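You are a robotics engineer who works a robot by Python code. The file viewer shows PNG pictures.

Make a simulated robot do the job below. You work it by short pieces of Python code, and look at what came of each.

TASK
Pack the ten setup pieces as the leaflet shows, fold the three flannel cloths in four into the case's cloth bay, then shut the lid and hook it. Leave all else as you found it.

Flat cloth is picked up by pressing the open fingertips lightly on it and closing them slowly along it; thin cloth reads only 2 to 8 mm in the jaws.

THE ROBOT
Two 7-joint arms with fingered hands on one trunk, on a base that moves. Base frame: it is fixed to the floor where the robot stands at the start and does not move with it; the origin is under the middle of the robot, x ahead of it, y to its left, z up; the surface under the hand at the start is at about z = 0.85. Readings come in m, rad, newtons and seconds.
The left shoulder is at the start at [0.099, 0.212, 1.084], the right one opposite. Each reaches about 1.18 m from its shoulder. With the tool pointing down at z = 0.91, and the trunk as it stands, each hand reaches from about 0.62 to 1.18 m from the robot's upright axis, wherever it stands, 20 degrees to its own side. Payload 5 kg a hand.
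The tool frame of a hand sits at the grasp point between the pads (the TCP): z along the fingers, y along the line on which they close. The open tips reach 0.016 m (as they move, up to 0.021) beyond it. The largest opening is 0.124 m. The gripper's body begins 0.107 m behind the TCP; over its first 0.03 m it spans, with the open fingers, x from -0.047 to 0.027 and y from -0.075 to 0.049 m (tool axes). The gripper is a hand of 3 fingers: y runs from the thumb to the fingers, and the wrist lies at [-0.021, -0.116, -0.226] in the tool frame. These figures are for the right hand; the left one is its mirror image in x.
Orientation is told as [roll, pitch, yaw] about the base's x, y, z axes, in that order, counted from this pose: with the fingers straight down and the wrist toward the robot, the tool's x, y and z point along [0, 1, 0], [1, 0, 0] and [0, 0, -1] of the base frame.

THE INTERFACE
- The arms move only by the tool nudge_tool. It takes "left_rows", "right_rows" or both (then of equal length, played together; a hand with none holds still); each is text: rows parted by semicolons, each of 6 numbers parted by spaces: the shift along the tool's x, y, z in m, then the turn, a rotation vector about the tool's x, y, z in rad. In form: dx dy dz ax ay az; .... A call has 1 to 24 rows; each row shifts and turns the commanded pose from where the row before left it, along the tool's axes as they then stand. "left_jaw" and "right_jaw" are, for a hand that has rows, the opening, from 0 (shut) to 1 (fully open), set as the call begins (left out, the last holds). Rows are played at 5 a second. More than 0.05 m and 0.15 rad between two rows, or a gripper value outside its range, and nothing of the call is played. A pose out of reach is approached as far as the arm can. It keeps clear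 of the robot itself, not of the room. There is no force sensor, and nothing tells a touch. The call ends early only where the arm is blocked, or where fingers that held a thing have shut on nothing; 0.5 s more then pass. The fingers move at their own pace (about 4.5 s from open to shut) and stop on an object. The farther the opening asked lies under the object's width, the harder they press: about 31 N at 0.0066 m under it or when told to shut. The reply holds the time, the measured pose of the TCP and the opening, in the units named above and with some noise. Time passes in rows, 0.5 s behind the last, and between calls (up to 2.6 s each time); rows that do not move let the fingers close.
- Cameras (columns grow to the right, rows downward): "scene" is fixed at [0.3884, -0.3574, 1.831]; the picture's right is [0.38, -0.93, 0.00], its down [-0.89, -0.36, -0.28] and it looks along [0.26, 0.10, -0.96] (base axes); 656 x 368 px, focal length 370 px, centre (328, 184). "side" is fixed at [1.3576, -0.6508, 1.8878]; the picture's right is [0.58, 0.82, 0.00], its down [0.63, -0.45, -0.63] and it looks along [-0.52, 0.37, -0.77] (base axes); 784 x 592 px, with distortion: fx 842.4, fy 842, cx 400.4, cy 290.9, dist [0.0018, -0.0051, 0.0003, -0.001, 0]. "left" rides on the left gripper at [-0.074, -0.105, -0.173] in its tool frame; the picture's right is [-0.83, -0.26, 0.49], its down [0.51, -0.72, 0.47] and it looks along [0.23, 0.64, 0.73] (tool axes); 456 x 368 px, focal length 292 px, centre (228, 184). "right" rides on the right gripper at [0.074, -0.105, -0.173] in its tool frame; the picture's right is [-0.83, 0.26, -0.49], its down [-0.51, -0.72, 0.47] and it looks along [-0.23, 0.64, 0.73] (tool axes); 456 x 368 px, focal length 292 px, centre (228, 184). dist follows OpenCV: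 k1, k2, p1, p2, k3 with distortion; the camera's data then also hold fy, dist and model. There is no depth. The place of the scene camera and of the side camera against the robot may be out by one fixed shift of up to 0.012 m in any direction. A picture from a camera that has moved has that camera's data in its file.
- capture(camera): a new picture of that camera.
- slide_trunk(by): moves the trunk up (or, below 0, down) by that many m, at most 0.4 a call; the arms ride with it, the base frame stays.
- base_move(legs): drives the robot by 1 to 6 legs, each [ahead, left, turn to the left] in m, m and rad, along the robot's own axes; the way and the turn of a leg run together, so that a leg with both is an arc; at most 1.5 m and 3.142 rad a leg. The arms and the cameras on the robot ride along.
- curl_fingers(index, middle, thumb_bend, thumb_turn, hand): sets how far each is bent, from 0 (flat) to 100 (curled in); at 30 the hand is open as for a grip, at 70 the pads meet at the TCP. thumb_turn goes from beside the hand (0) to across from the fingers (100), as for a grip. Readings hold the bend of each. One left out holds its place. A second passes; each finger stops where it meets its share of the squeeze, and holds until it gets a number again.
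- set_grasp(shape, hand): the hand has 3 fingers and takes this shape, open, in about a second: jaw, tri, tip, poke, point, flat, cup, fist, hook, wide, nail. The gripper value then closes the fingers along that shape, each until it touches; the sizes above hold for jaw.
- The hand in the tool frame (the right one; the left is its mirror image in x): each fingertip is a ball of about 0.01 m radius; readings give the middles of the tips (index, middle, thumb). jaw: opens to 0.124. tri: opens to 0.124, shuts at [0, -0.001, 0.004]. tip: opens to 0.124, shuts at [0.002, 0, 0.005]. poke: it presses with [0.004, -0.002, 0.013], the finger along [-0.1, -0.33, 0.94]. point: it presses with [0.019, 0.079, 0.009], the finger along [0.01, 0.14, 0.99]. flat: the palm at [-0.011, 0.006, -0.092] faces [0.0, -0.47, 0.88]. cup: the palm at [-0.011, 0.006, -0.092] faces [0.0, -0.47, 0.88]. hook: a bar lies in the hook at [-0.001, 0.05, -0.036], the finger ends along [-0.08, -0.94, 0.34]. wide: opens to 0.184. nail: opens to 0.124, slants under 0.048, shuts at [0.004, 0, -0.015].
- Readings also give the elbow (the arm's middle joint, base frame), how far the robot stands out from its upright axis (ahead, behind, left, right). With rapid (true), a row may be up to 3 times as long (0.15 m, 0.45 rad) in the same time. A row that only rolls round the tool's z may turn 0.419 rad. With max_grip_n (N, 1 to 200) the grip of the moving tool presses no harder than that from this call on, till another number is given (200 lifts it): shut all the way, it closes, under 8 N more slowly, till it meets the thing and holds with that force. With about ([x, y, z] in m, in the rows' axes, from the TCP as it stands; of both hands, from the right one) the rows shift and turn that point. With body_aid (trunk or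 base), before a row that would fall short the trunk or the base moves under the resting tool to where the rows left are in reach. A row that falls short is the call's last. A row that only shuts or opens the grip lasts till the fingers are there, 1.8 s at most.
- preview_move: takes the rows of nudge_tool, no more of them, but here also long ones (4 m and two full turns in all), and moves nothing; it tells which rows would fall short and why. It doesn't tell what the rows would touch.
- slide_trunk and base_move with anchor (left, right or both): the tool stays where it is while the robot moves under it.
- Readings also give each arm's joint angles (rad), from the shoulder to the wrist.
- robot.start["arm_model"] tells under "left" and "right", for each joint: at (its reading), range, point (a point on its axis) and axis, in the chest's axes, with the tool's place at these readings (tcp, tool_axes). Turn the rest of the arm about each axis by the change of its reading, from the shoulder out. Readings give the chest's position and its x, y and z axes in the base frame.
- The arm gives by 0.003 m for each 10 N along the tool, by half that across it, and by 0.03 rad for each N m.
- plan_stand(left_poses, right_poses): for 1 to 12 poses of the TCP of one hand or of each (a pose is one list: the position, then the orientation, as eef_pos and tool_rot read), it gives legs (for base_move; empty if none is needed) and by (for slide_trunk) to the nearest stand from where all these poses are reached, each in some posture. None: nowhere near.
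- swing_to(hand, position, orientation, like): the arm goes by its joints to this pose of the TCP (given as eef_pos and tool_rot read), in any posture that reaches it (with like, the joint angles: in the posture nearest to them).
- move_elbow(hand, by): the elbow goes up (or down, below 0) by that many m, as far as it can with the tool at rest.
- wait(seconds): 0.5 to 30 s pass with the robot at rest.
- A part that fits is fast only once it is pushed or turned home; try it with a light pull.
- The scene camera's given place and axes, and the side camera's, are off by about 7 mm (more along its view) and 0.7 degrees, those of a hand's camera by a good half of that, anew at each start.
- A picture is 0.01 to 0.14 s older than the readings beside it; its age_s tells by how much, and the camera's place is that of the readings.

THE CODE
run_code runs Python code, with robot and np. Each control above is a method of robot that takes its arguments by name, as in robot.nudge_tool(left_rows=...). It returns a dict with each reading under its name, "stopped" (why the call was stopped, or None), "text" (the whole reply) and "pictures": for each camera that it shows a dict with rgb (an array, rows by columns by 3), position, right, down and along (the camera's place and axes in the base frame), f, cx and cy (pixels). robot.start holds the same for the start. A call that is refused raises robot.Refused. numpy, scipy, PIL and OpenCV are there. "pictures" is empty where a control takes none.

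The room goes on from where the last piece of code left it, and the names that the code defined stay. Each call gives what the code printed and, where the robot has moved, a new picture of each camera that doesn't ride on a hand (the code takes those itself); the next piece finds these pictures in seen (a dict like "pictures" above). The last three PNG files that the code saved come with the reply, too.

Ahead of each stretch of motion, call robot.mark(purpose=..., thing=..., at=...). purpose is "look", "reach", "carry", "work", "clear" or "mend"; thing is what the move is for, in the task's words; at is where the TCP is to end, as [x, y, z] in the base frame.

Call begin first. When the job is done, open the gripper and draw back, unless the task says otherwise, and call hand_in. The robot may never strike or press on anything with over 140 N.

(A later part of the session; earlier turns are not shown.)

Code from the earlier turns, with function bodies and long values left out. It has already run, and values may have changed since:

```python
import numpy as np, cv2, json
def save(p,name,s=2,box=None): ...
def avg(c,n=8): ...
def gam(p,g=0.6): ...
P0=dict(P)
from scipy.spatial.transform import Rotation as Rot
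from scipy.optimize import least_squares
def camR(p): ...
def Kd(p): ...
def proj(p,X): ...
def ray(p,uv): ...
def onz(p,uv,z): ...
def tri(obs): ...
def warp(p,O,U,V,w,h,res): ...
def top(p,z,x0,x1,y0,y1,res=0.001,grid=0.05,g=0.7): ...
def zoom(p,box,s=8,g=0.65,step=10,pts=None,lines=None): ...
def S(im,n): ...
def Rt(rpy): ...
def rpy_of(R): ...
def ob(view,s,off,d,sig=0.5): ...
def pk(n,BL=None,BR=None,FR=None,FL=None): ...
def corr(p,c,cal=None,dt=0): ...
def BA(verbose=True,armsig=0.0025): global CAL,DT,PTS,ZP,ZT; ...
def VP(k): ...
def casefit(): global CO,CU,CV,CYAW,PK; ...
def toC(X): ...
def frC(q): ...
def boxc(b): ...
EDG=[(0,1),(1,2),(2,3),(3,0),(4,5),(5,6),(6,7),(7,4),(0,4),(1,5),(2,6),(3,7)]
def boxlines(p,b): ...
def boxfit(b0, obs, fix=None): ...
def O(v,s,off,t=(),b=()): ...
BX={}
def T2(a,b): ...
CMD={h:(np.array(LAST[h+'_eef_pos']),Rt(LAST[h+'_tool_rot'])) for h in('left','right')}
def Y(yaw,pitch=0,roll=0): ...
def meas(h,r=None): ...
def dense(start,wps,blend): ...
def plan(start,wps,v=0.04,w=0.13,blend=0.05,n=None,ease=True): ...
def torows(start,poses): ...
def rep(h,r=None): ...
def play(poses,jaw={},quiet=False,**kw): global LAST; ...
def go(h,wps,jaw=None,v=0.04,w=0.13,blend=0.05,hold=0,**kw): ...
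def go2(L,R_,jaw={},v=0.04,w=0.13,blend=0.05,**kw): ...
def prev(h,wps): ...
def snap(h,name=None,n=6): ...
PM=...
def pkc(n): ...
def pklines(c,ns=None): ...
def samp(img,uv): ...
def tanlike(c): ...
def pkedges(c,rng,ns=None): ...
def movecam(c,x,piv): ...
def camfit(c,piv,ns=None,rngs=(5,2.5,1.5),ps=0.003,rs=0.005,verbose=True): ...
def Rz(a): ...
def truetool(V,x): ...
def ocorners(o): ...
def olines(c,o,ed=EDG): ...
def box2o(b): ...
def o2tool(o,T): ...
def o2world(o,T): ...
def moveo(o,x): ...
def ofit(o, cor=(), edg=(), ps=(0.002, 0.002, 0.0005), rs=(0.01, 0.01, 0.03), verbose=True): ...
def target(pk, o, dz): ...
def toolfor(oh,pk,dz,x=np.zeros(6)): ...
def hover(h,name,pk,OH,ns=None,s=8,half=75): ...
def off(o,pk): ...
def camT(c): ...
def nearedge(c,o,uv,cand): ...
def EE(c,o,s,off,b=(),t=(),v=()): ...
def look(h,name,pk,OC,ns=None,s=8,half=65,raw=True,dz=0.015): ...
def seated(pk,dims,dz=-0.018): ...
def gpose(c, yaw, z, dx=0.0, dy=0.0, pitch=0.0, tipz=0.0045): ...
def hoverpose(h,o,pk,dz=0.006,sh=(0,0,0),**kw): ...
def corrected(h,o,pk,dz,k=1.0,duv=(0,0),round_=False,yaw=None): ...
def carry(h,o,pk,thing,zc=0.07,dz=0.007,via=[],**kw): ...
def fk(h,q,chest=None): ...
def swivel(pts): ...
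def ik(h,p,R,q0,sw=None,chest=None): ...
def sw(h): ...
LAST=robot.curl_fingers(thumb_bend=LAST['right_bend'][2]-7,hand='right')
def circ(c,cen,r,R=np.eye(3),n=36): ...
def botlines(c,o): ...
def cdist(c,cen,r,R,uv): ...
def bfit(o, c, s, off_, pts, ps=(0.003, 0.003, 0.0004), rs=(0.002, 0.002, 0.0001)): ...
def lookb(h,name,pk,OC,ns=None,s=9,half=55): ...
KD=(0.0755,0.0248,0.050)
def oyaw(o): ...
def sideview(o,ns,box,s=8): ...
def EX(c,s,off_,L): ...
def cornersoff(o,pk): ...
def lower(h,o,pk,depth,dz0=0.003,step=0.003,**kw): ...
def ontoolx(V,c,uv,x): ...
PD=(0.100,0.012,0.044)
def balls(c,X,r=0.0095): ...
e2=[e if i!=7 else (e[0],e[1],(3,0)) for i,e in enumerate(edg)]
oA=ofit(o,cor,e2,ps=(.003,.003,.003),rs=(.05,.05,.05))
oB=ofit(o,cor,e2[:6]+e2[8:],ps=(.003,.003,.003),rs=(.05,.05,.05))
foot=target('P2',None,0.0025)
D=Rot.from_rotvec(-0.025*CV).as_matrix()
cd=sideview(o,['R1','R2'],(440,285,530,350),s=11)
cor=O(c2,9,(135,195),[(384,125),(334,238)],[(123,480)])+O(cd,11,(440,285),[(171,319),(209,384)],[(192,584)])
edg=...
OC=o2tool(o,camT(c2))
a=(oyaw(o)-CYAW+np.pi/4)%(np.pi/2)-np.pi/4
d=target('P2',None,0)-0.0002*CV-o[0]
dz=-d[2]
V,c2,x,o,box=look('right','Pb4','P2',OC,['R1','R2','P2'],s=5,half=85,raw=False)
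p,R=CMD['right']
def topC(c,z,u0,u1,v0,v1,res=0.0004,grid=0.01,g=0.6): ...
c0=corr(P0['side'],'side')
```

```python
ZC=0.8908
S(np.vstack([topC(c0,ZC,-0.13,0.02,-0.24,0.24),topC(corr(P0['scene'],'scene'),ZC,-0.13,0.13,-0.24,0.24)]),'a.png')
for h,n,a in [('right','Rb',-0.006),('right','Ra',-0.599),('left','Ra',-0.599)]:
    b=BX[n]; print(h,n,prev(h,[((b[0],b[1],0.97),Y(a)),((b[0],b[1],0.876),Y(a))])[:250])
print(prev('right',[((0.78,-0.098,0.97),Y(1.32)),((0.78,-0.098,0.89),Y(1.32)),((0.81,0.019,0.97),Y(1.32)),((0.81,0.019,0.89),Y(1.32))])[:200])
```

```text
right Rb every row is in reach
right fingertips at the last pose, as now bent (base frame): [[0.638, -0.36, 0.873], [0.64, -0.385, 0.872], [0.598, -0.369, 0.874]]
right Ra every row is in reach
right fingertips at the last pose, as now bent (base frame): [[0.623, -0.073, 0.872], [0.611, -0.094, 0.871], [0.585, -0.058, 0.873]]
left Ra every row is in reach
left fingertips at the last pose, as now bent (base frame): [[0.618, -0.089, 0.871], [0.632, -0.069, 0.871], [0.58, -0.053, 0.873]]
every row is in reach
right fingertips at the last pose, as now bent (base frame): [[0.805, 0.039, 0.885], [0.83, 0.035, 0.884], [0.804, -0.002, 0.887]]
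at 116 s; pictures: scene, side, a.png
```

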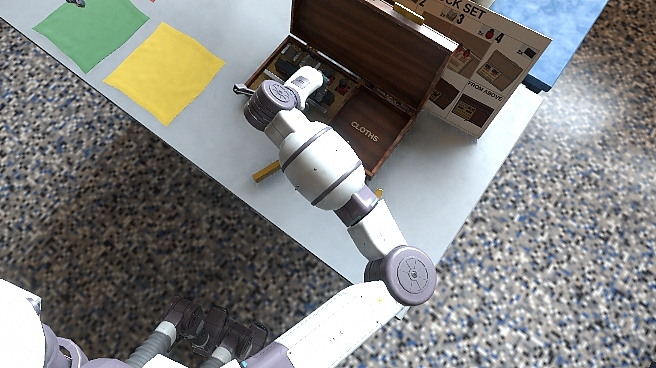

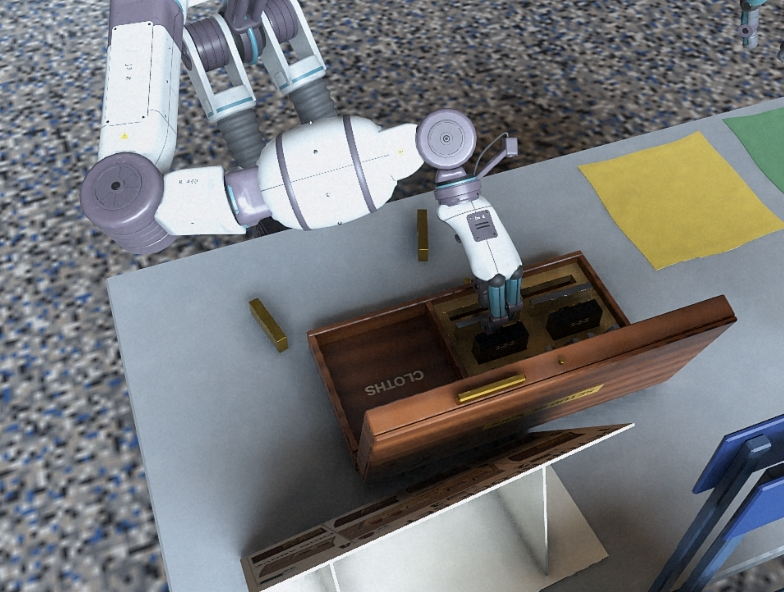

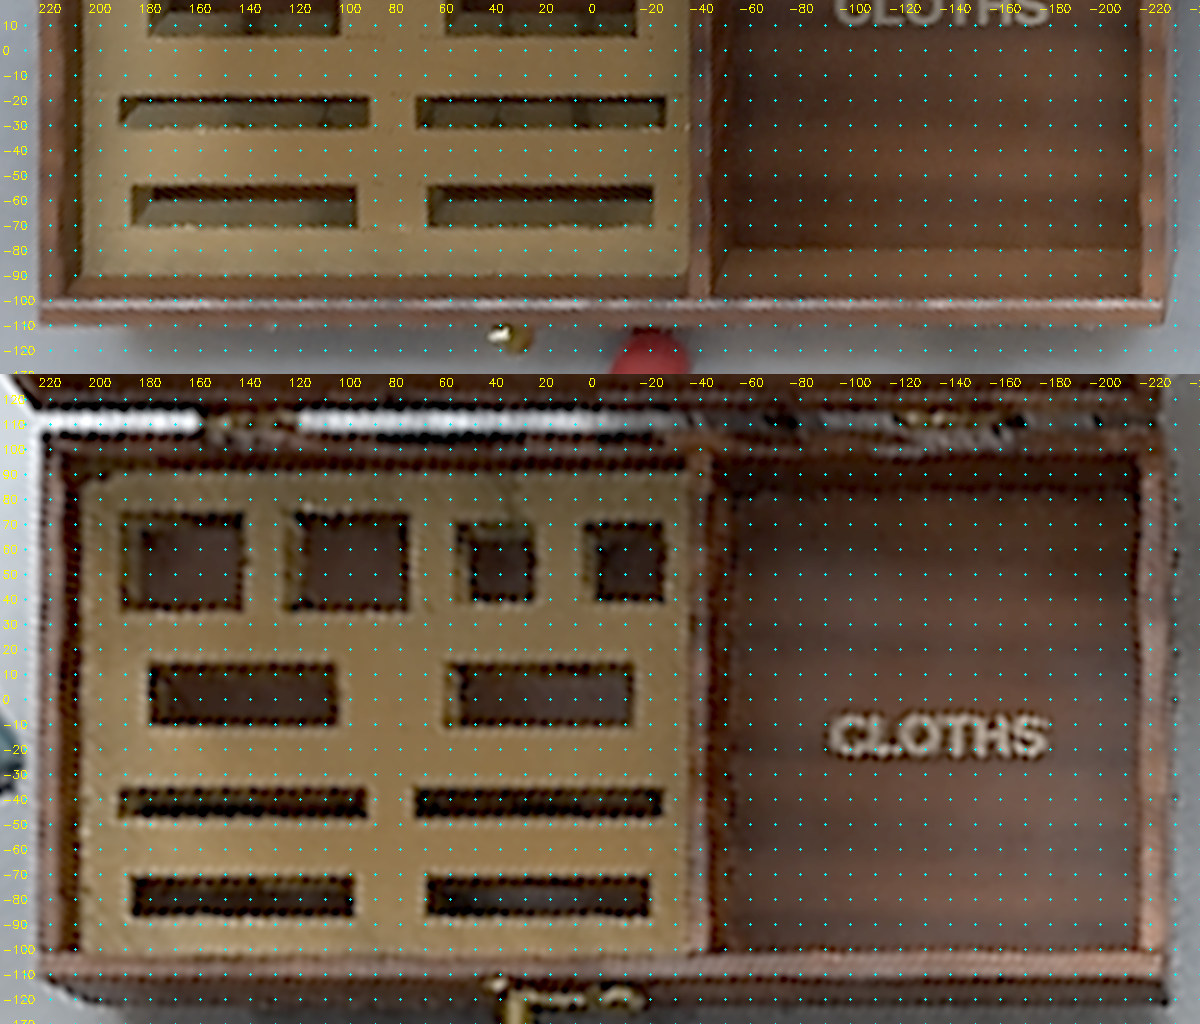

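```python
p,R=CMD['right']
RD=(0.090,0.015,0.030)
pg,Rg=gpose(BX['Ra'],BX['Ra'][2],ZT+0.023,0.001,0.0)
robot.mark(purpose='reach',thing='left brass bar',at=[float(a) for a in pg])
play({'right':plan(CMD['right'],[(p+[-0.003,0,0.025],R)],v=0.015)},quiet=True)
go('right',[(p+[-0.02,0,0.06],R),(pg+[0,0,0.08],Rg),(pg+[0,0,0.04],Rg)],jaw=0.124,blend=0.04,v=0.03); print(sw('right'))
LAST=robot.set_grasp(shape='tip',hand='right'); rep('right'); print(LAST['right_bend'])
V=snap('right','Ra0'); c=corr(V['p'],'right'); c2,x,E=camfit(c,V['tcp'],['R1','R2'])
o=box2o(np.r_[BX['Ra'][:3],RD])
S(zoom(c,(0,0,456,368),3,lines=olines(c,o)+balls(c,V['tcp']+V['tips']@V['R'].T),step=20),'a.png')
```

```text
right pos [ 0.6019 -0.0698  0.9153] rpy [-0.003, -0.002, -0.599] err mm [-0.9 -0.6  0.8] rot err [-0.004  0.    -0.   ] gap 0.1188 tips [[0.0089, 0.0706, 0.0041], [-0.0157, 0.0705, 0.0053], [-0.0002, -0.0733, 0.0016]] q [2.046, 0.627, -1.658, 2.257, 0.939, -1.899, 2.161] elb [0.4879, -0.4629, 1.1732]
-1.5921029973353
right pos [ 0.6019 -0.0701  0.9148] rpy [-0.003, 0.0, -0.599] err mm [-0.9 -0.9  0.3] rot err [-0.002  0.002 -0.   ] gap 0.1116 tips [[0.0014, 0.0708, 0.003], [-0.0128, -0.0028, -0.0511], [-0.0002, -0.0733, 0.0016]] q [2.044, 0.628, -1.656, 2.257, 0.941, -1.899, 2.161] elb [0.4871, -0.4638, 1.1721]
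[30.0, 90.0, 33.0, 97.0]
camfit n 91 inl 91 med 0.06 shift mm [-0.47  2.63 -0.78] rot [0.001  0.0003 0.0021] bias -0.28 sd [0.48 0.88 0.97 3.09 4.73 3.65]
at 124 s; pictures: scene, side, a.png
```

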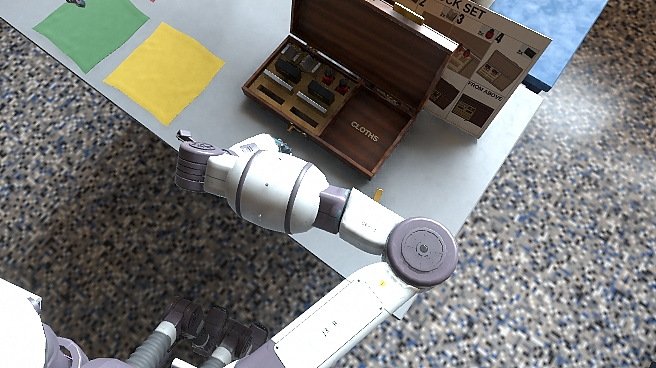

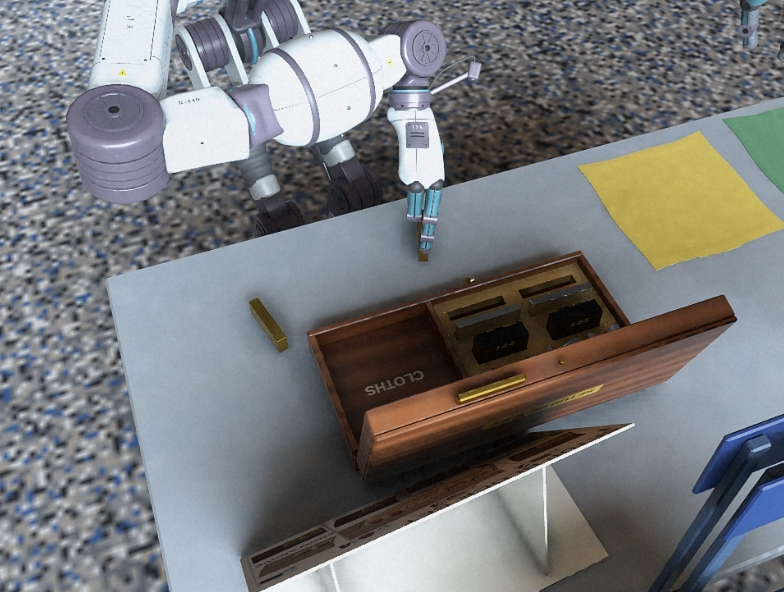

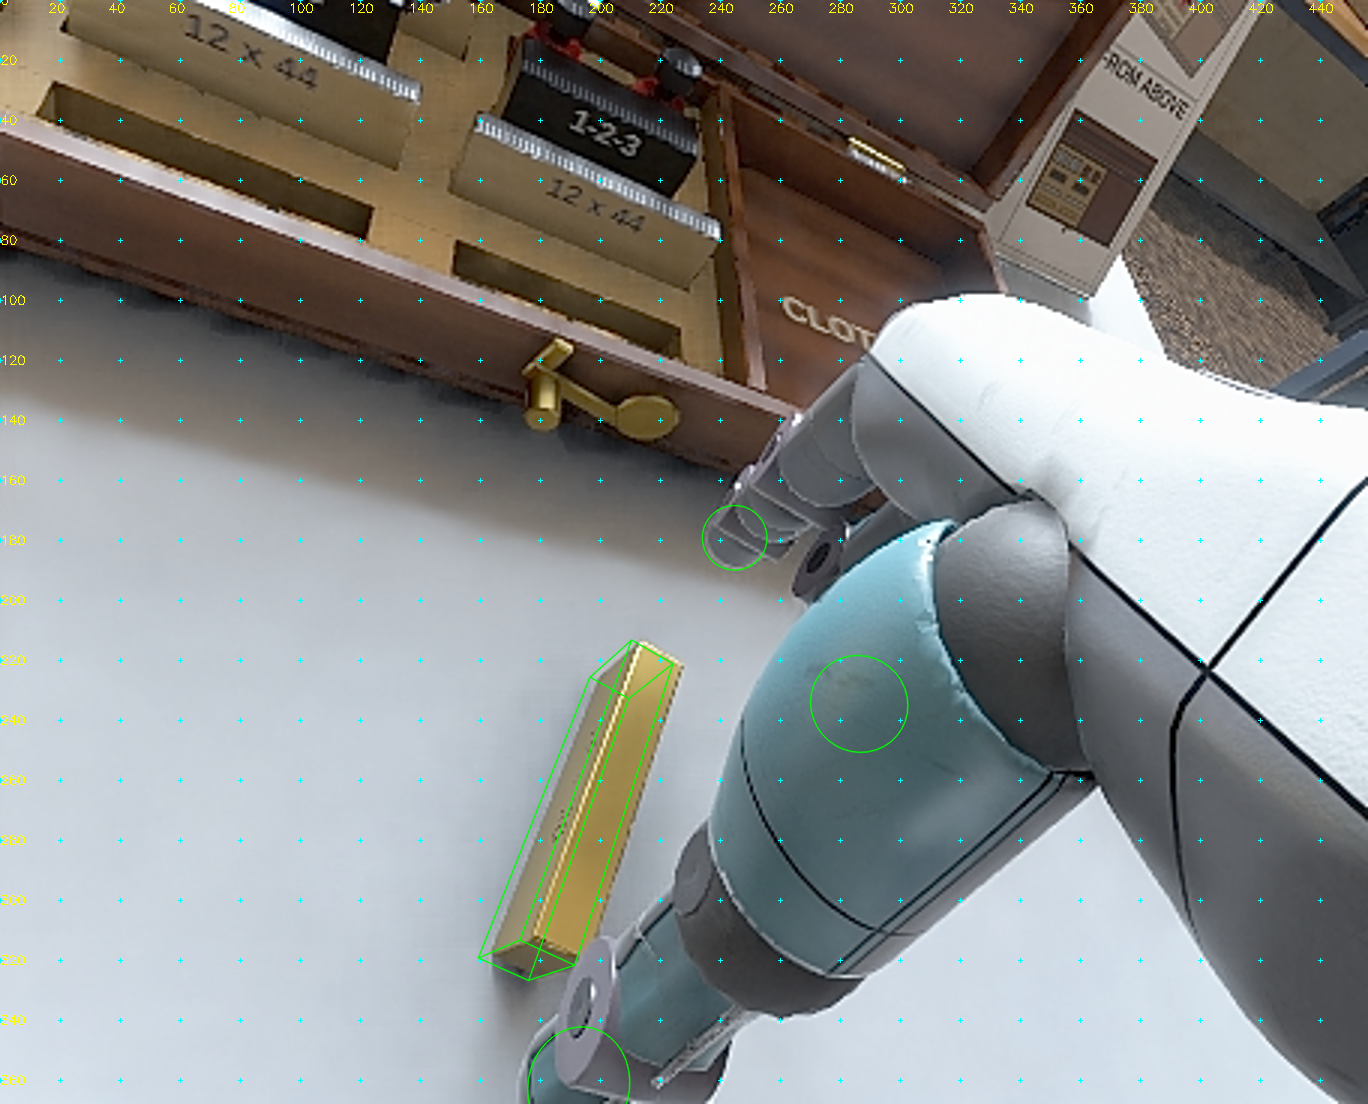

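```python
HOOKV2=c2
S(zoom(c,(150,200,245,335),8),'a.png')
```

```text
at 124 s; pictures: a.png
```

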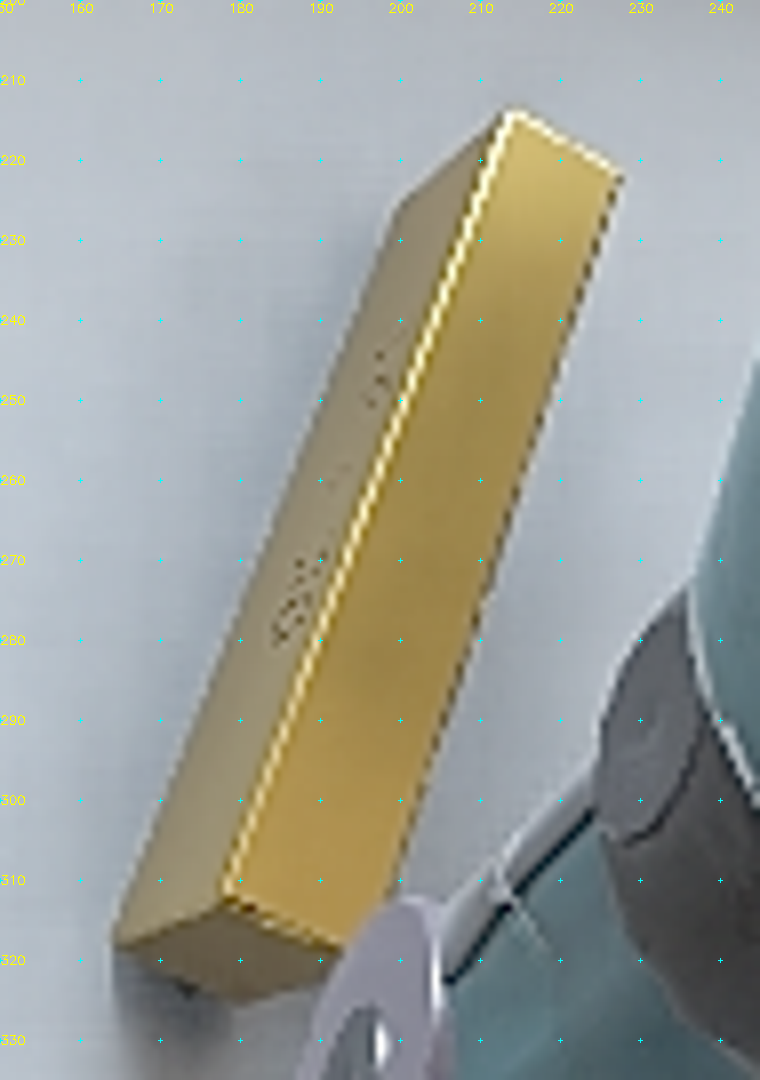

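```python
cor=O(c,8,(150,200),[(509,104),(627,174),(221,897)],[(397,211),(111,945),(238,1006)]); edg=EE(c,o,8,(150,200),t=[(392,900),(345,951)])
b,e=boxfit(np.r_[o[0][0]-0.002,o[0][1]-0.003,oyaw(o),RD],cor); print(b.round(4),e)
o=ofit(moveo(o,np.array([-0.002,-0.003,0,0,0,0])),cor,edg,ps=(.004,.004,.002),rs=(.004,.004,.03))
pg,Rg=gpose(o[0],oyaw(o)+0.01,o[0][2]+0.0225,0.001,-0.001,tipz=0.004)
go('right',[(pg+[0,0,0.022],Rg),(pg,Rg)],v=0.018,blend=0.005,quiet=True)
play({'right':[CMD['right']]*2},{'right':0.0},max_grip_n=22)
V=snap('right','Ra1'); c=corr(V['p'],'right')
S(zoom(c,(160,165,280,335),6,lines=olines(c,o)),'a.png')
```

```text
[ 0.6028 -0.0717 -0.6035  0.0894  0.0153  0.0307] 0.325623397027077
ofit d mm [ 1.77 -0.88 -0.78] rot [ 0.0005  0.001  -0.0059] res px [ 0.3  0.7 -0.8 -0.2 -0.   0.   0.3 -0.5 -0.4  0.1  0.2 -0.  -0.8  2.8]
right pos [ 0.6025 -0.0742  0.8729] rpy [-0.003, 0.0, -0.597] err mm [-0.9 -0.6  0.1] rot err [-0.002  0.002 -0.002] gap 0.0858 tips [[-0.0001, 0.0489, 0.0055], [-0.0129, -0.0058, -0.0665], [-0.0005, -0.0556, 0.004]] q [2.105, 0.614, -1.826, 2.243, 0.916, -1.782, 2.234] elb [0.4911, -0.4591, 1.191]
at 130 s; pictures: scene, side, a.png
```

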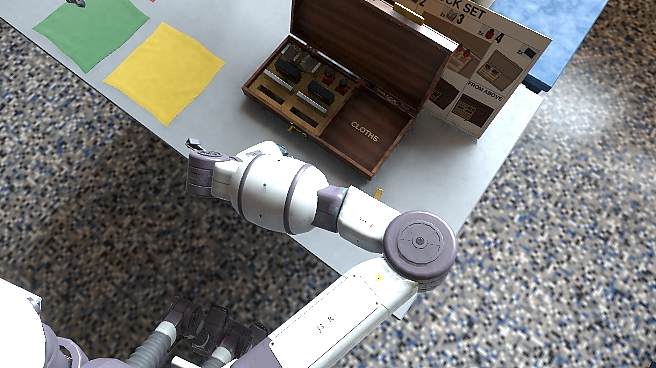

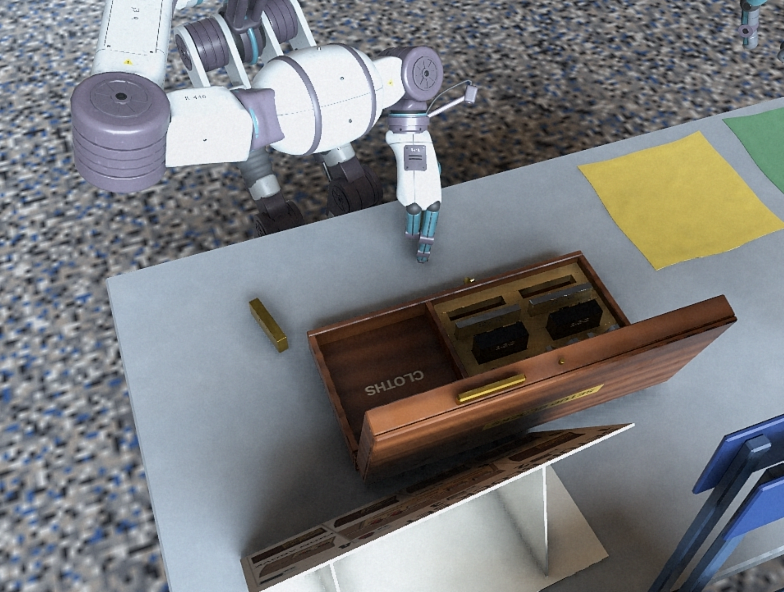

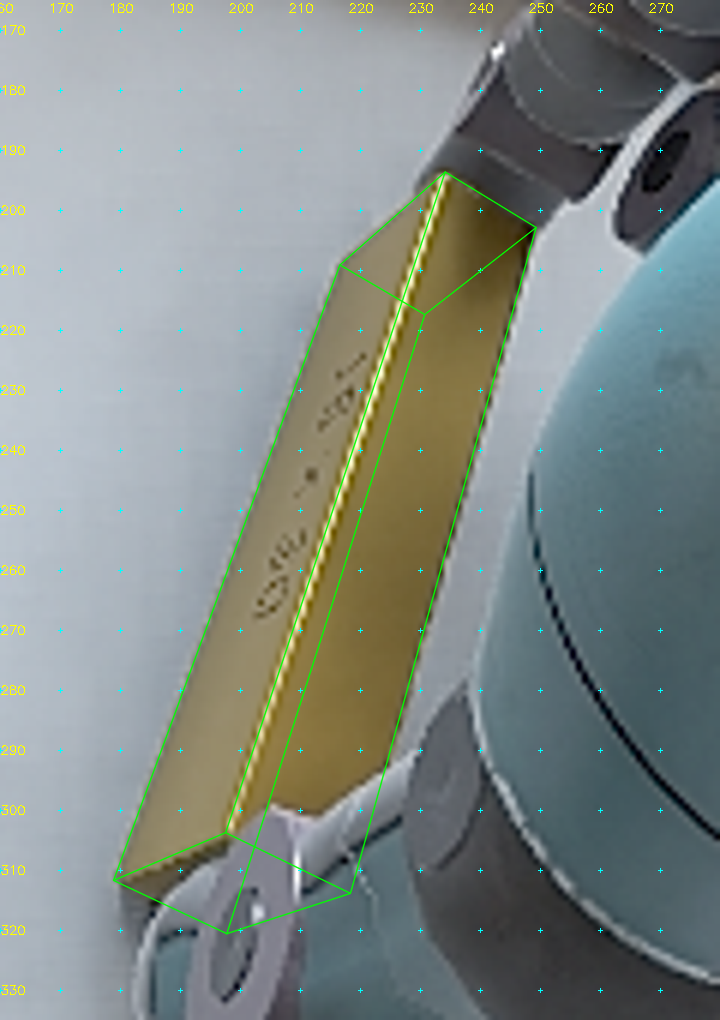

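```python
RD=(0.090,0.0155,0.030); o=(o[0],o[1],RD); OC=o2tool(o,camT(c))
if carry('right',o,'R1','left brass bar',zc=0.06,dz=0.007,yaw=1.32):
    print(sw('right')); V,c2,x,o,box=look('right','Ra2','R1',OC,['R1','R2'],s=5,half=85,raw=False)
    S(zoom(c2,(155,165,285,345),6,g=0.6,lines=olines(c2,o)+pklines(c2,['R1'])),'b.png')
    cd=sideview(o,['R2'],(505,245,605,315),s=10)
```

```text
to [0.8127 0.0193 0.9081] [ 0.000e+00 -1.000e-03  1.331e+00]
right pos [0.8114 0.019  0.9069] rpy [0.002, 0.007, 1.332] err mm [-1.3 -0.3 -1.2] rot err [-0.007  0.004  0.001] gap 0.0858 tips [[-0.0001, 0.0489, 0.0055], [-0.0126, -0.0025, -0.0713], [-0.0005, -0.0556, 0.0041]] q [2.061, 0.532, -1.649, 1.447, 1.866, -0.899, -0.539] elb [0.51, -0.4239, 1.179]
-1.6248649762791283
camfit n 27 inl 24 med 0.13 shift mm [3.08 1.33 4.97] rot [ 0.0008 -0.0006 -0.0017] bias -0.9 sd [0.52 0.25 1.41 5.05 5.08 2.47]
box (122, 167, 292, 337)
offset from pocket (u,v,z) mm [-0.72  0.52 10.95] yaw deg 0.05 tilt (u,v) deg [0.43 0.27]
camfit n 29 inl 29 med 0.14 shift mm [-0.07 -0.29 -0.06] rot [-0.  0. -0.] bias -0.22 sd [0.52 0.51 0.84 0.1  0.1  0.1 ]
at 134 s; pictures: scene, side, b.png, c.png
```

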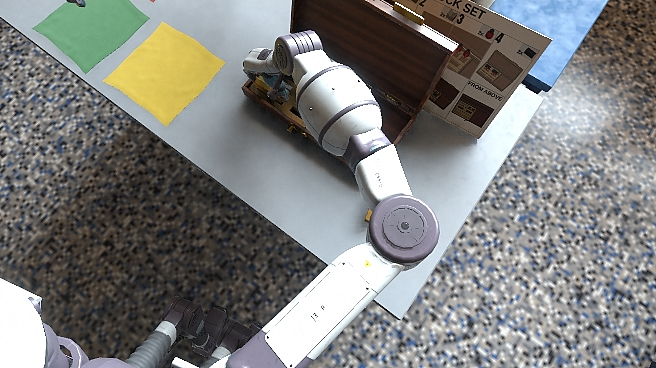

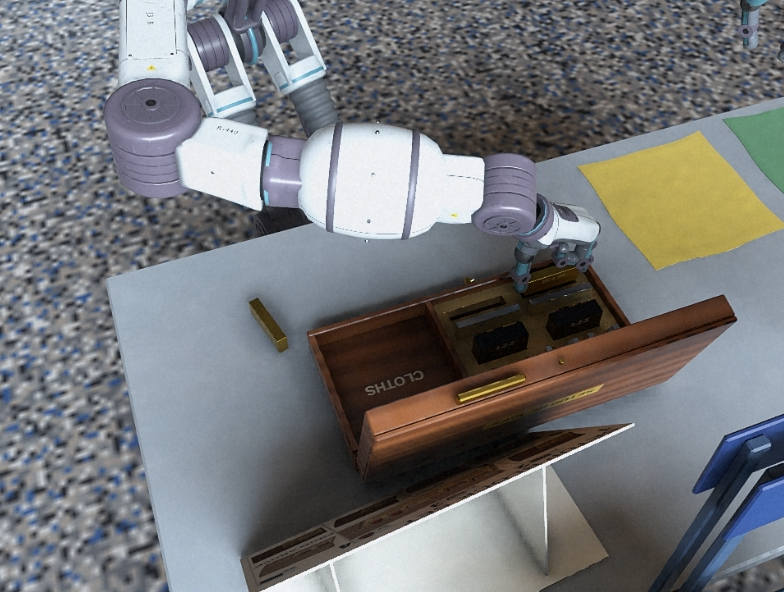

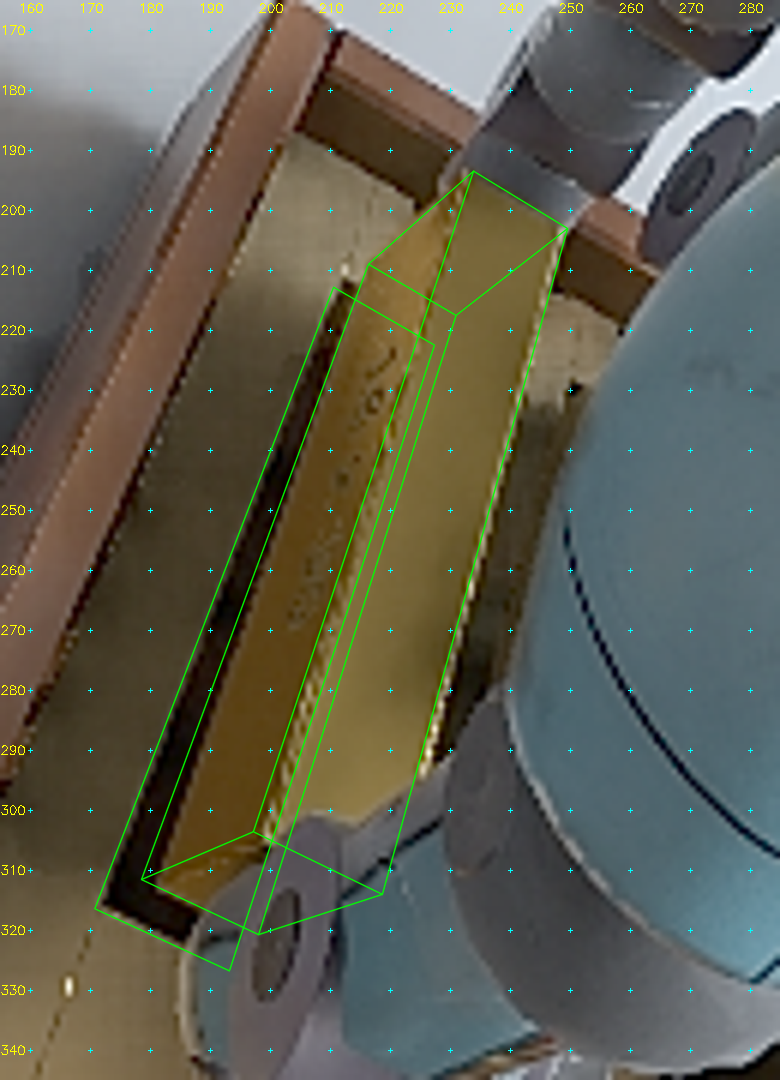

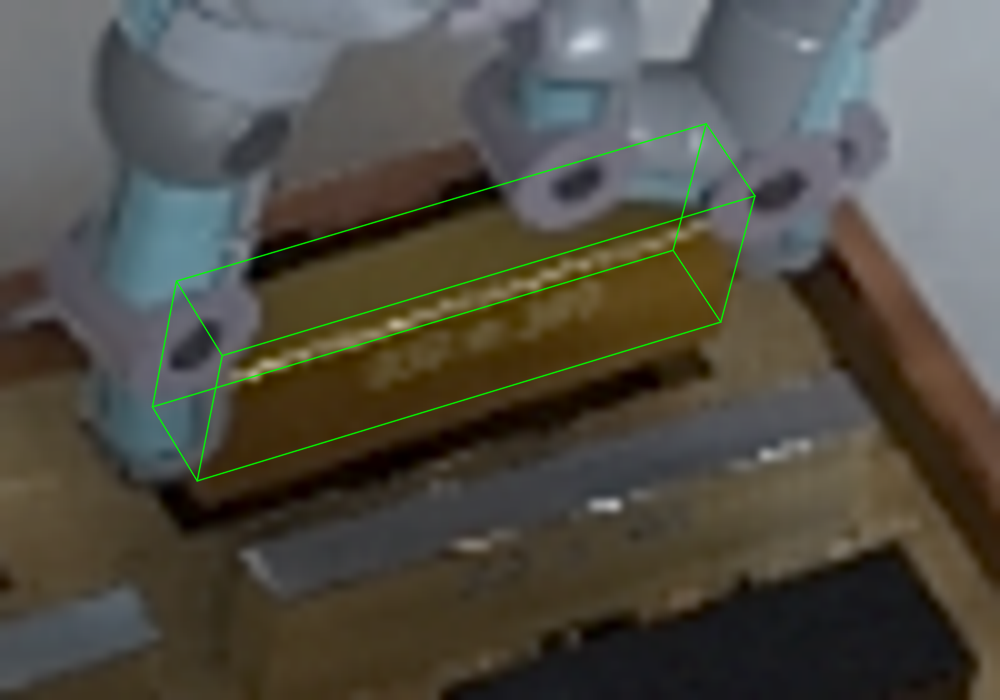

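```python
RD=(0.090,0.016,0.030)
def linedist(c,A,B,uv):
    a,b=proj(c,[A,B]); t=(b-a)/np.linalg.norm(b-a); return t[0]*(uv-a)[1]-t[1]*(uv-a)[0]
def jfit(c,piv,OC,s,off_,wp,wl,hc,he,cd,s2,off2,sc,se):
    # wp: (world point,pixel); wl: (A,B,pixel); hc/sc: (corner,pixel); he/se: ((i,j),pixel)
    def st(y):
        cc=movecam(c,y[:6],piv); return cc,moveo(o2world(OC,camT(cc)),y[6:])
    def f(y):
        cc,o=st(y); C=ocorners(o); r=[]
        U=lambda u:np.array(u)/s+off_; U2=lambda u:np.array(u)/s2+off2
        for X,u in wp: r+=list(proj(cc,X)[0]-U(u))
        for A,B,u in wl: r.append(linedist(cc,A,B,U(u)))
        for i,u in hc: r+=list(proj(cc,C[i])[0]-U(u))
        for (i,j),u in he: r.append(linedist(cc,C[i],C[j],U(u)))
        for i,u in sc: r+=list(proj(cd,C[i])[0]-U2(u))
        for (i,j),u in se: r.append(linedist(cd,C[i],C[j],U2(u)))
        return np.r_[np.array(r)/0.4,y[:3]/0.003,y[3:6]/0.004,y[6:9]/0.0015,y[9:]/0.02]
    sol=least_squares(f,np.zeros(12),x_scale=0.002,loss='soft_l1'); print('jfit cam',(sol.x[:3]*1e3).round(1),'obj',(sol.x[6:9]*1e3).round(1),sol.x[9:].round(3),'res',(sol.fun[:-12]*0.4).round(1)); return st(sol.x)
def pkt(n,sh=0.0003):
    u,v,a,b=PM[n]; return np.array([frC([u+i*(a/2-sh),v+j*(b/2-sh),ZP]) for i,j in((1,1),(1,-1),(-1,-1),(-1,1))])
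OC=(OC[0],OC[1],RD); c=corr(V['p'],'right'); o=o2world(OC,camT(c))
print((proj(c,ocorners(o))-(155,165))*6//1,(proj(cd,ocorners(o))-(505,245))*10//1)
K=pkt('R1')
```

```text
[[366. 262.]
 [456. 315.]
 [259. 935.]
 [139. 878.]
 [471. 169.]
 [568. 228.]
 [383. 894.]
 [250. 830.]] [[646. 260.]
 [695. 334.]
 [173. 493.]
 [127. 417.]
 [679. 134.]
 [729. 209.]
 [198. 368.]
 [151. 292.]]
at 134 s; pictures: none, as the robot has not moved
```

```python
c2,o=jfit(c,V['tcp'],OC,6,(155,165),[(K[3],(345,277)),(K[2],(100,905))],[(K[2],K[3],(221,590)),(K[1],K[2],(183,944))],
 [(4,(470,170)),(5,(568,228)),(7,(270,838)),(3,(158,888))],[((0,3),(262,585)),((0,3),(358,300)),((5,6),(428,770))],
 cd,10,(505,245),[(2,(197,511)),(1,(718,338))],[((5,6),(245,380)),((5,6),(700,234)),((4,7),(255,283)),((4,7),(500,203)),((1,2),(450,424))])
off(o,'R1'); cornersoff(o,'R1'); OC=o2tool(o,camT(c2))
```

```text
jfit cam [3.9 1.8 0.9] obj [ 1.1 -0.5  0.5] [-0.01  -0.009  0.022] res [-0.4  0.4  0.2 -0.2 -0.3 -0.3  0.1  0.1  0.2 -0.1 -0.2  0.1 -0.2  0.1
 -0.4 -0.4  1.2  1.  -0.3  0.4  0.3 -0.3 -0.2 -0.   0.2  0.5]
offset from pocket (u,v,z) mm [1.13 0.9  7.34] yaw deg 1.53 tilt (u,v) deg [-0.17  0.78]
[[-8.1, 45.7, 6.7], [7.9, 46.1, 6.8], [10.3, -43.9, 8.0], [-5.7, -44.3, 7.9]] half 9.15 46.400000000000006
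at 134 s; pictures: none, as the robot has not moved
```

```python
p,R=corrected('right',o,'R1',0.0025,k=0.9,yaw=1.32)
play({'right':[(p+[0,0,0.0015],R),(p,R)]})
V=snap('right','Ra3'); c=corr(V['p'],'right'); xs=np.r_[0.0039,0.0018,0.0009,0,0,0]; c2=movecam(c,xs,V['tcp']); o=o2world(OC,camT(c2)); off(o,'R1')
S(zoom(c2,(160,180,260,335),8,g=0.6),'b.png')
cd=corr(avg('side',12),'side'); cd=movecam(cd,np.r_[0.00008,-0.0002,0.00014,0,0,0],np.zeros(3))
S(zoom(cd,(510,255,595,310),12,g=0.55),'c.png')
```

```text
right pos [0.8107 0.0185 0.9026] rpy [-0.002, -0.012, 1.309] err mm [-0.7  0.1 -0.6] rot err [-0.003 -0.004  0.001] gap 0.0855 tips [[-0.0001, 0.0489, 0.0055], [-0.0126, -0.0025, -0.0713], [0.0006, -0.0552, 0.0042]] q [2.053, 0.546, -1.651, 1.468, 1.848, -0.866, -0.513] elb [0.507, -0.4302, 1.1749]
offset from pocket (u,v,z) mm [0.41 0.87 3.07] yaw deg 0.09 tilt (u,v) deg [-0.38 -0.29]
at 135 s; pictures: scene, side, b.png, c.png
```

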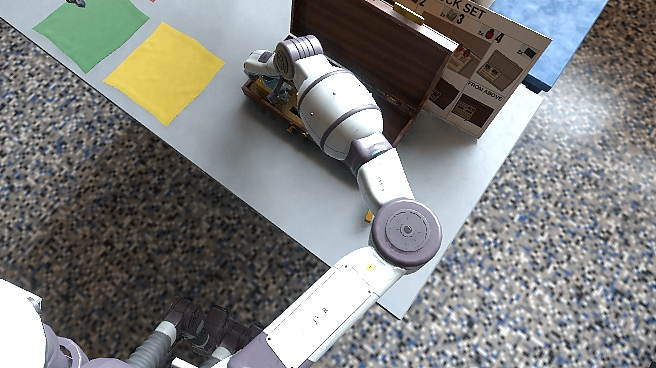

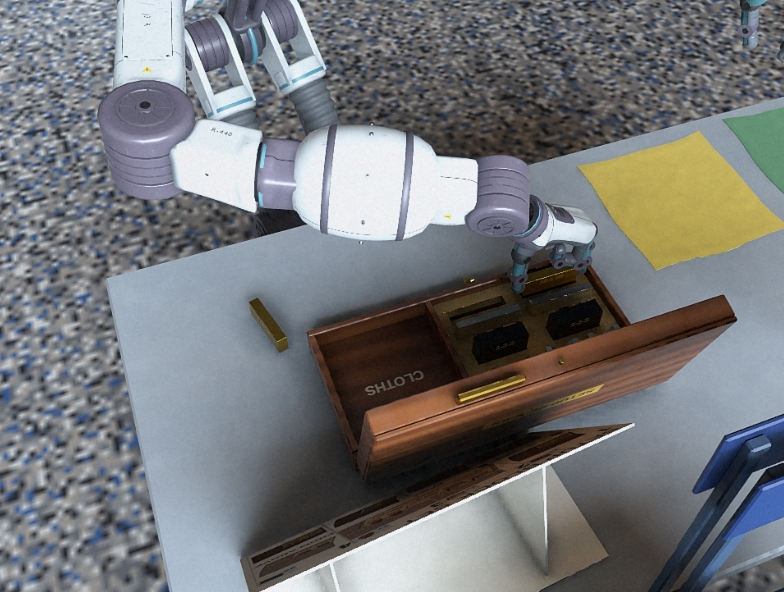

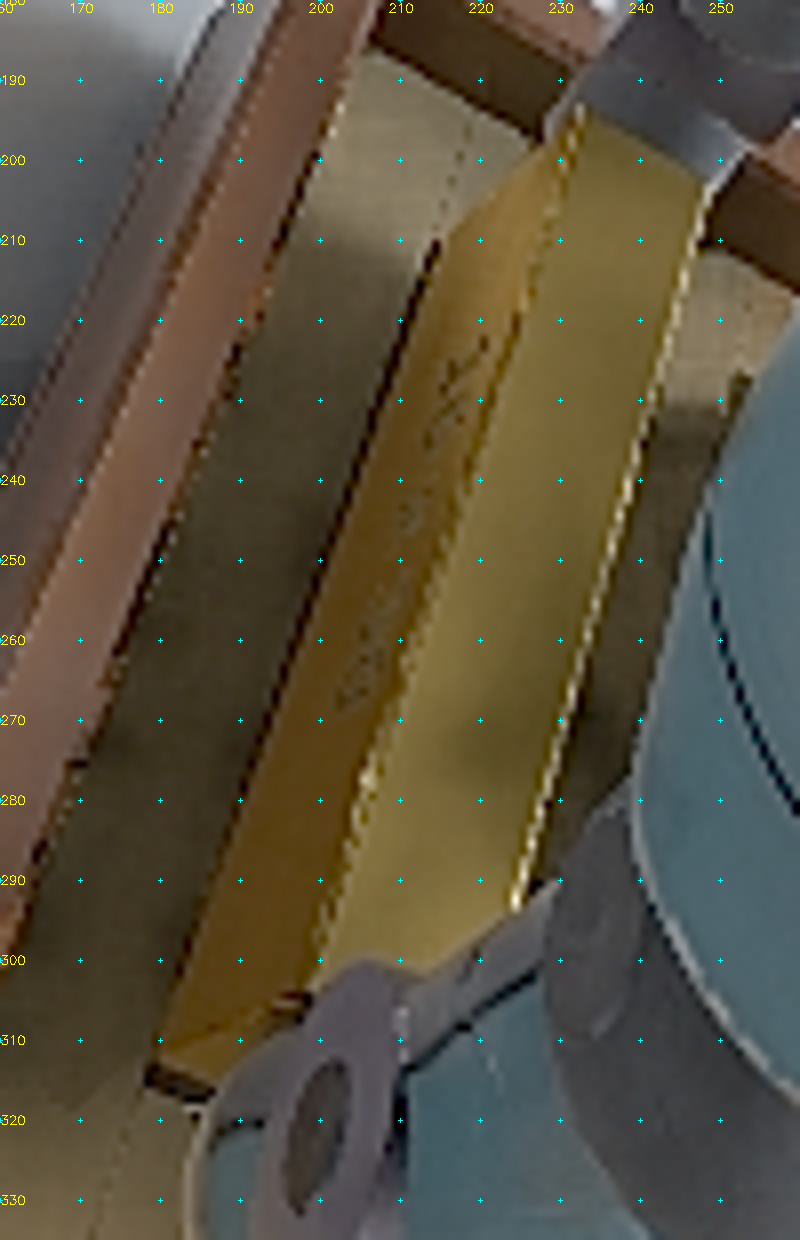

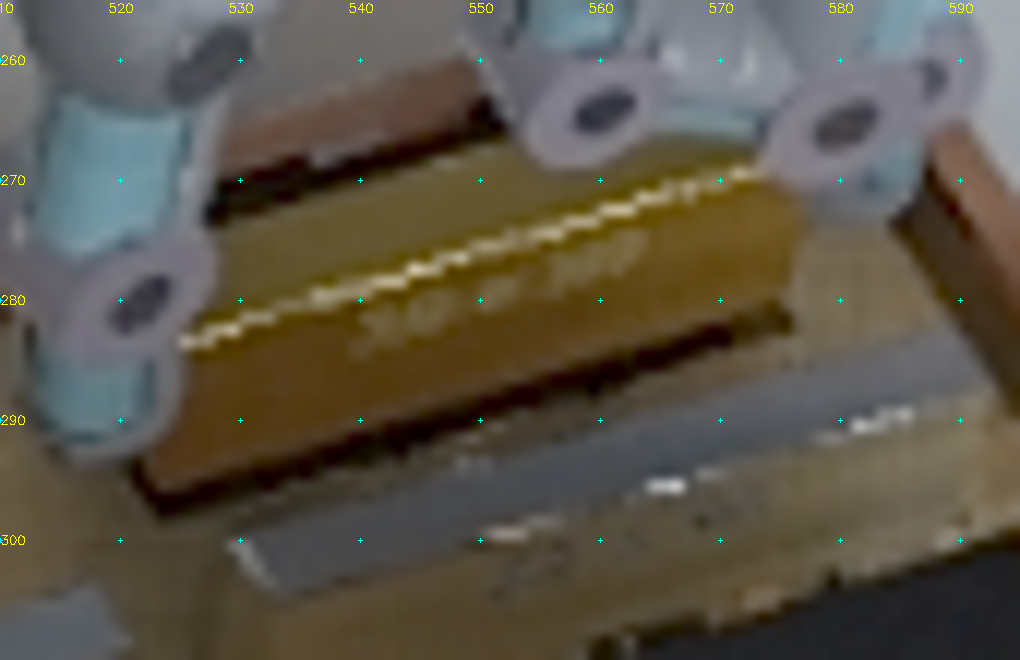

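```python
c2,o=jfit(c2,V['tcp'],OC,8,(160,180),[(K[3],(435,234)),(K[2],(141,1080))],[(K[2],K[3],(290,625)),(K[2],K[3],(385,370)),(K[1],K[2],(205,1106))],
 [(4,(586,107)),(5,(712,185)),(3,(157,1060))],[((0,3),(308,630)),((0,3),(400,385)),((0,3),(440,265)),((5,6),(528,895)),((4,7),(320,950))],
 cd,12,(510,255),[(2,(162,489)),(1,(790,297))],[((5,6),(185,346)),((5,6),(750,174)),((4,7),(220,224)),((4,7),(500,137)),((1,2),(480,393)),((2,3),(145,458))])
off(o,'R1'); cornersoff(o,'R1'); OC=o2tool(o,camT(c2))
```

```text
jfit cam [-1.  -1.   1.5] obj [-0.5  0.2 -0.2] [ 0.004 -0.002 -0.01 ] res [-0.6  0.7 -0.1 -0.2 -0.8 -0.   0.1  0.  -0.   0.6 -0.2  0.1 -0.   0.1
 -0.6 -0.3  0.4 -0.2 -0.1  0.3  0.   0.3 -0.3 -0.2 -0.   0.3  0.2  0.4]
offset from pocket (u,v,z) mm [-0.85 -0.38  4.32] yaw deg -0.43 tilt (u,v) deg [-0.46 -0.42]
[[-8.5, 44.7, 4.6], [7.5, 44.6, 4.7], [6.8, -45.4, 4.0], [-9.2, -45.3, 3.9]] half 9.15 46.400000000000006
at 135 s; pictures: none, as the robot has not moved
```

```python
p,R=CMD['right']; R=Rz(np.radians(0.4))@R; p=p+0.0009*CU+0.0003*CV
play({'right':[(p-[0,0,z],R) for z in(0.0003,0.001,0.0035,0.006,0.0085,0.011)]})
V=snap('right','Ra4'); S(zoom(V['p'],(160,180,260,335),5,g=0.6,step=0),'b.png')
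cd=corr(avg('side',12),'side'); S(zoom(cd,(510,255,595,310),9,g=0.55,step=0),'c.png')
```

```text
right pos [0.8115 0.0179 0.8912] rpy [0.004, -0.009, 1.314] err mm [-0.8 -0.6 -1. ] rot err [-0.004  0.002 -0.   ] gap 0.0855 tips [[-0.0001, 0.0489, 0.0055], [-0.0126, -0.0025, -0.0713], [0.0006, -0.0552, 0.0042]] q [2.035, 0.543, -1.648, 1.456, 1.847, -0.866, -0.529] elb [0.5071, -0.4277, 1.1681]
at 137 s; pictures: scene, side, b.png, c.png
```

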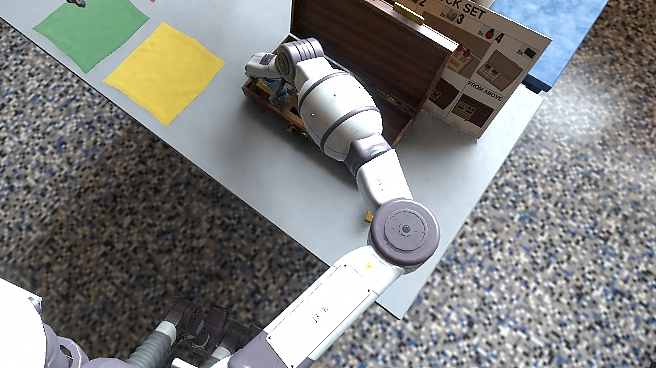

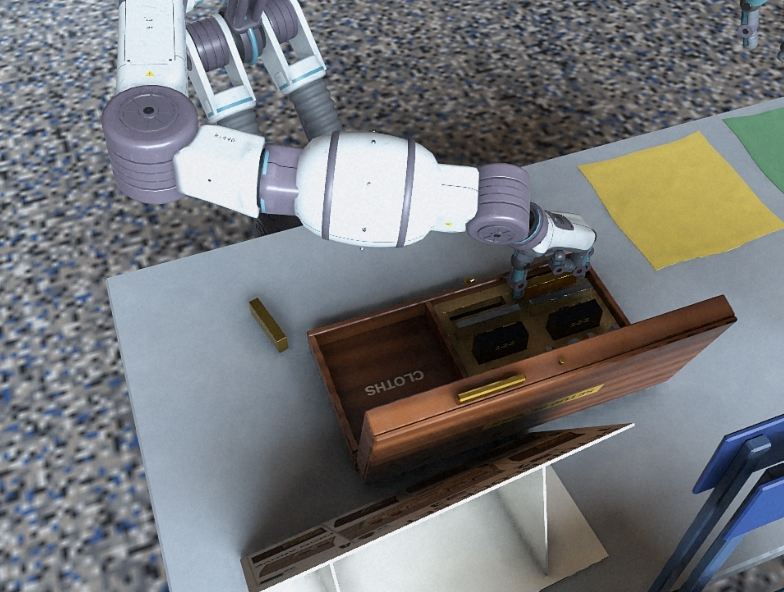

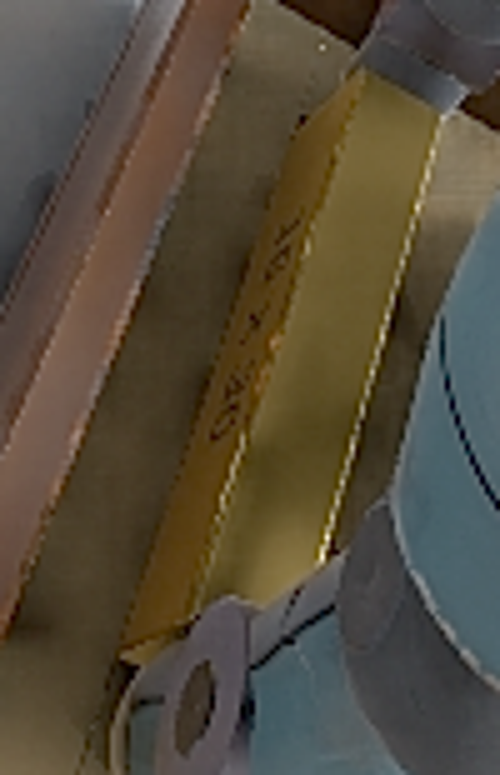

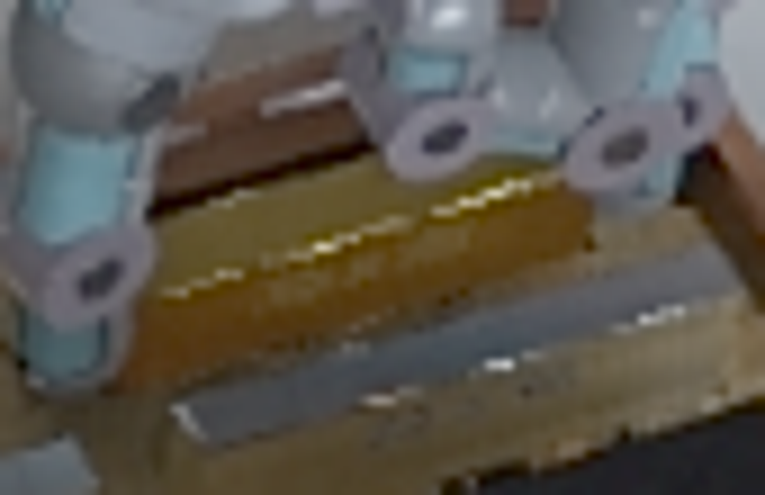

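```python
p,R=CMD['right']; print(LAST['right_bend'])
robot.mark(purpose='clear',thing='left brass bar',at=[float(p[0]),float(p[1]),0.96])
LAST=robot.curl_fingers(thumb_bend=LAST['right_bend'][2]-6,hand='right'); rep('right')
play({'right':plan(CMD['right'],[(p+[0,0,0.03],R)],v=0.012)},quiet=True)
pg,Rg=gpose(BX['Rb'],BX['Rb'][2]+0.01,ZT+0.0225,0.001,-0.002,tipz=0.004)
robot.mark(purpose='reach',thing='right brass bar',at=[float(a) for a in pg])
go('right',[(p+[-0.015,-0.005,0.075],R),(pg+[0,0,0.085],Rg),(pg+[0,0,0.035],Rg)],jaw=0.118,blend=0.04); print(sw('right'),LAST['right_shape'])
V=snap('right','Rb0'); c=corr(V['p'],'right')
o=box2o(np.r_[BX['Rb'][:3],RD])
S(zoom(c,(150,195,245,335),8,lines=olines(c,o)),'a.png')
cd=corr(avg('side',12),'side'); S(zoom(cd,(430,250,630,370),6,g=0.55,step=0,lines=sum([olines(cd,seated(k,d,-0.016),EDG[4:8]) for k,d in [('R1',RD),('P1',PD),('P2',PD),('K1',KD),('K2',KD)]],[])),'c.png')
```

```text
[44.0, 100.0, 42.0, 99.0]
right pos [0.8114 0.0187 0.8927] rpy [0.002, -0.009, 1.314] err mm [-0.9  0.2  0.5] rot err [-0.004  0.    -0.   ] gap 0.099 tips [[-0.0005, 0.05, 0.0044], [-0.0126, -0.0025, -0.0713], [-0.0018, -0.0637, 0.004]] q [2.037, 0.541, -1.648, 1.454, 1.847, -0.867, -0.527] elb [0.5069, -0.4269, 1.168]
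right pos [ 0.6219 -0.3696  0.9105] rpy [0.0, 0.002, 0.004] err mm [ 0.1 -0.2  2. ] rot err [-0.     0.002  0.   ] gap 0.1182 tips [[-0.0007, 0.0686, 0.0035], [-0.0134, -0.0039, -0.0559], [-0.0001, -0.0695, 0.0033]] q [2.173, 1.442, -1.805, 2.239, 0.951, -1.025, 0.983] elb [0.177, -0.682, 1.1971]
-1.659354808654636 tip
at 142 s; pictures: scene, side, a.png, c.png
```

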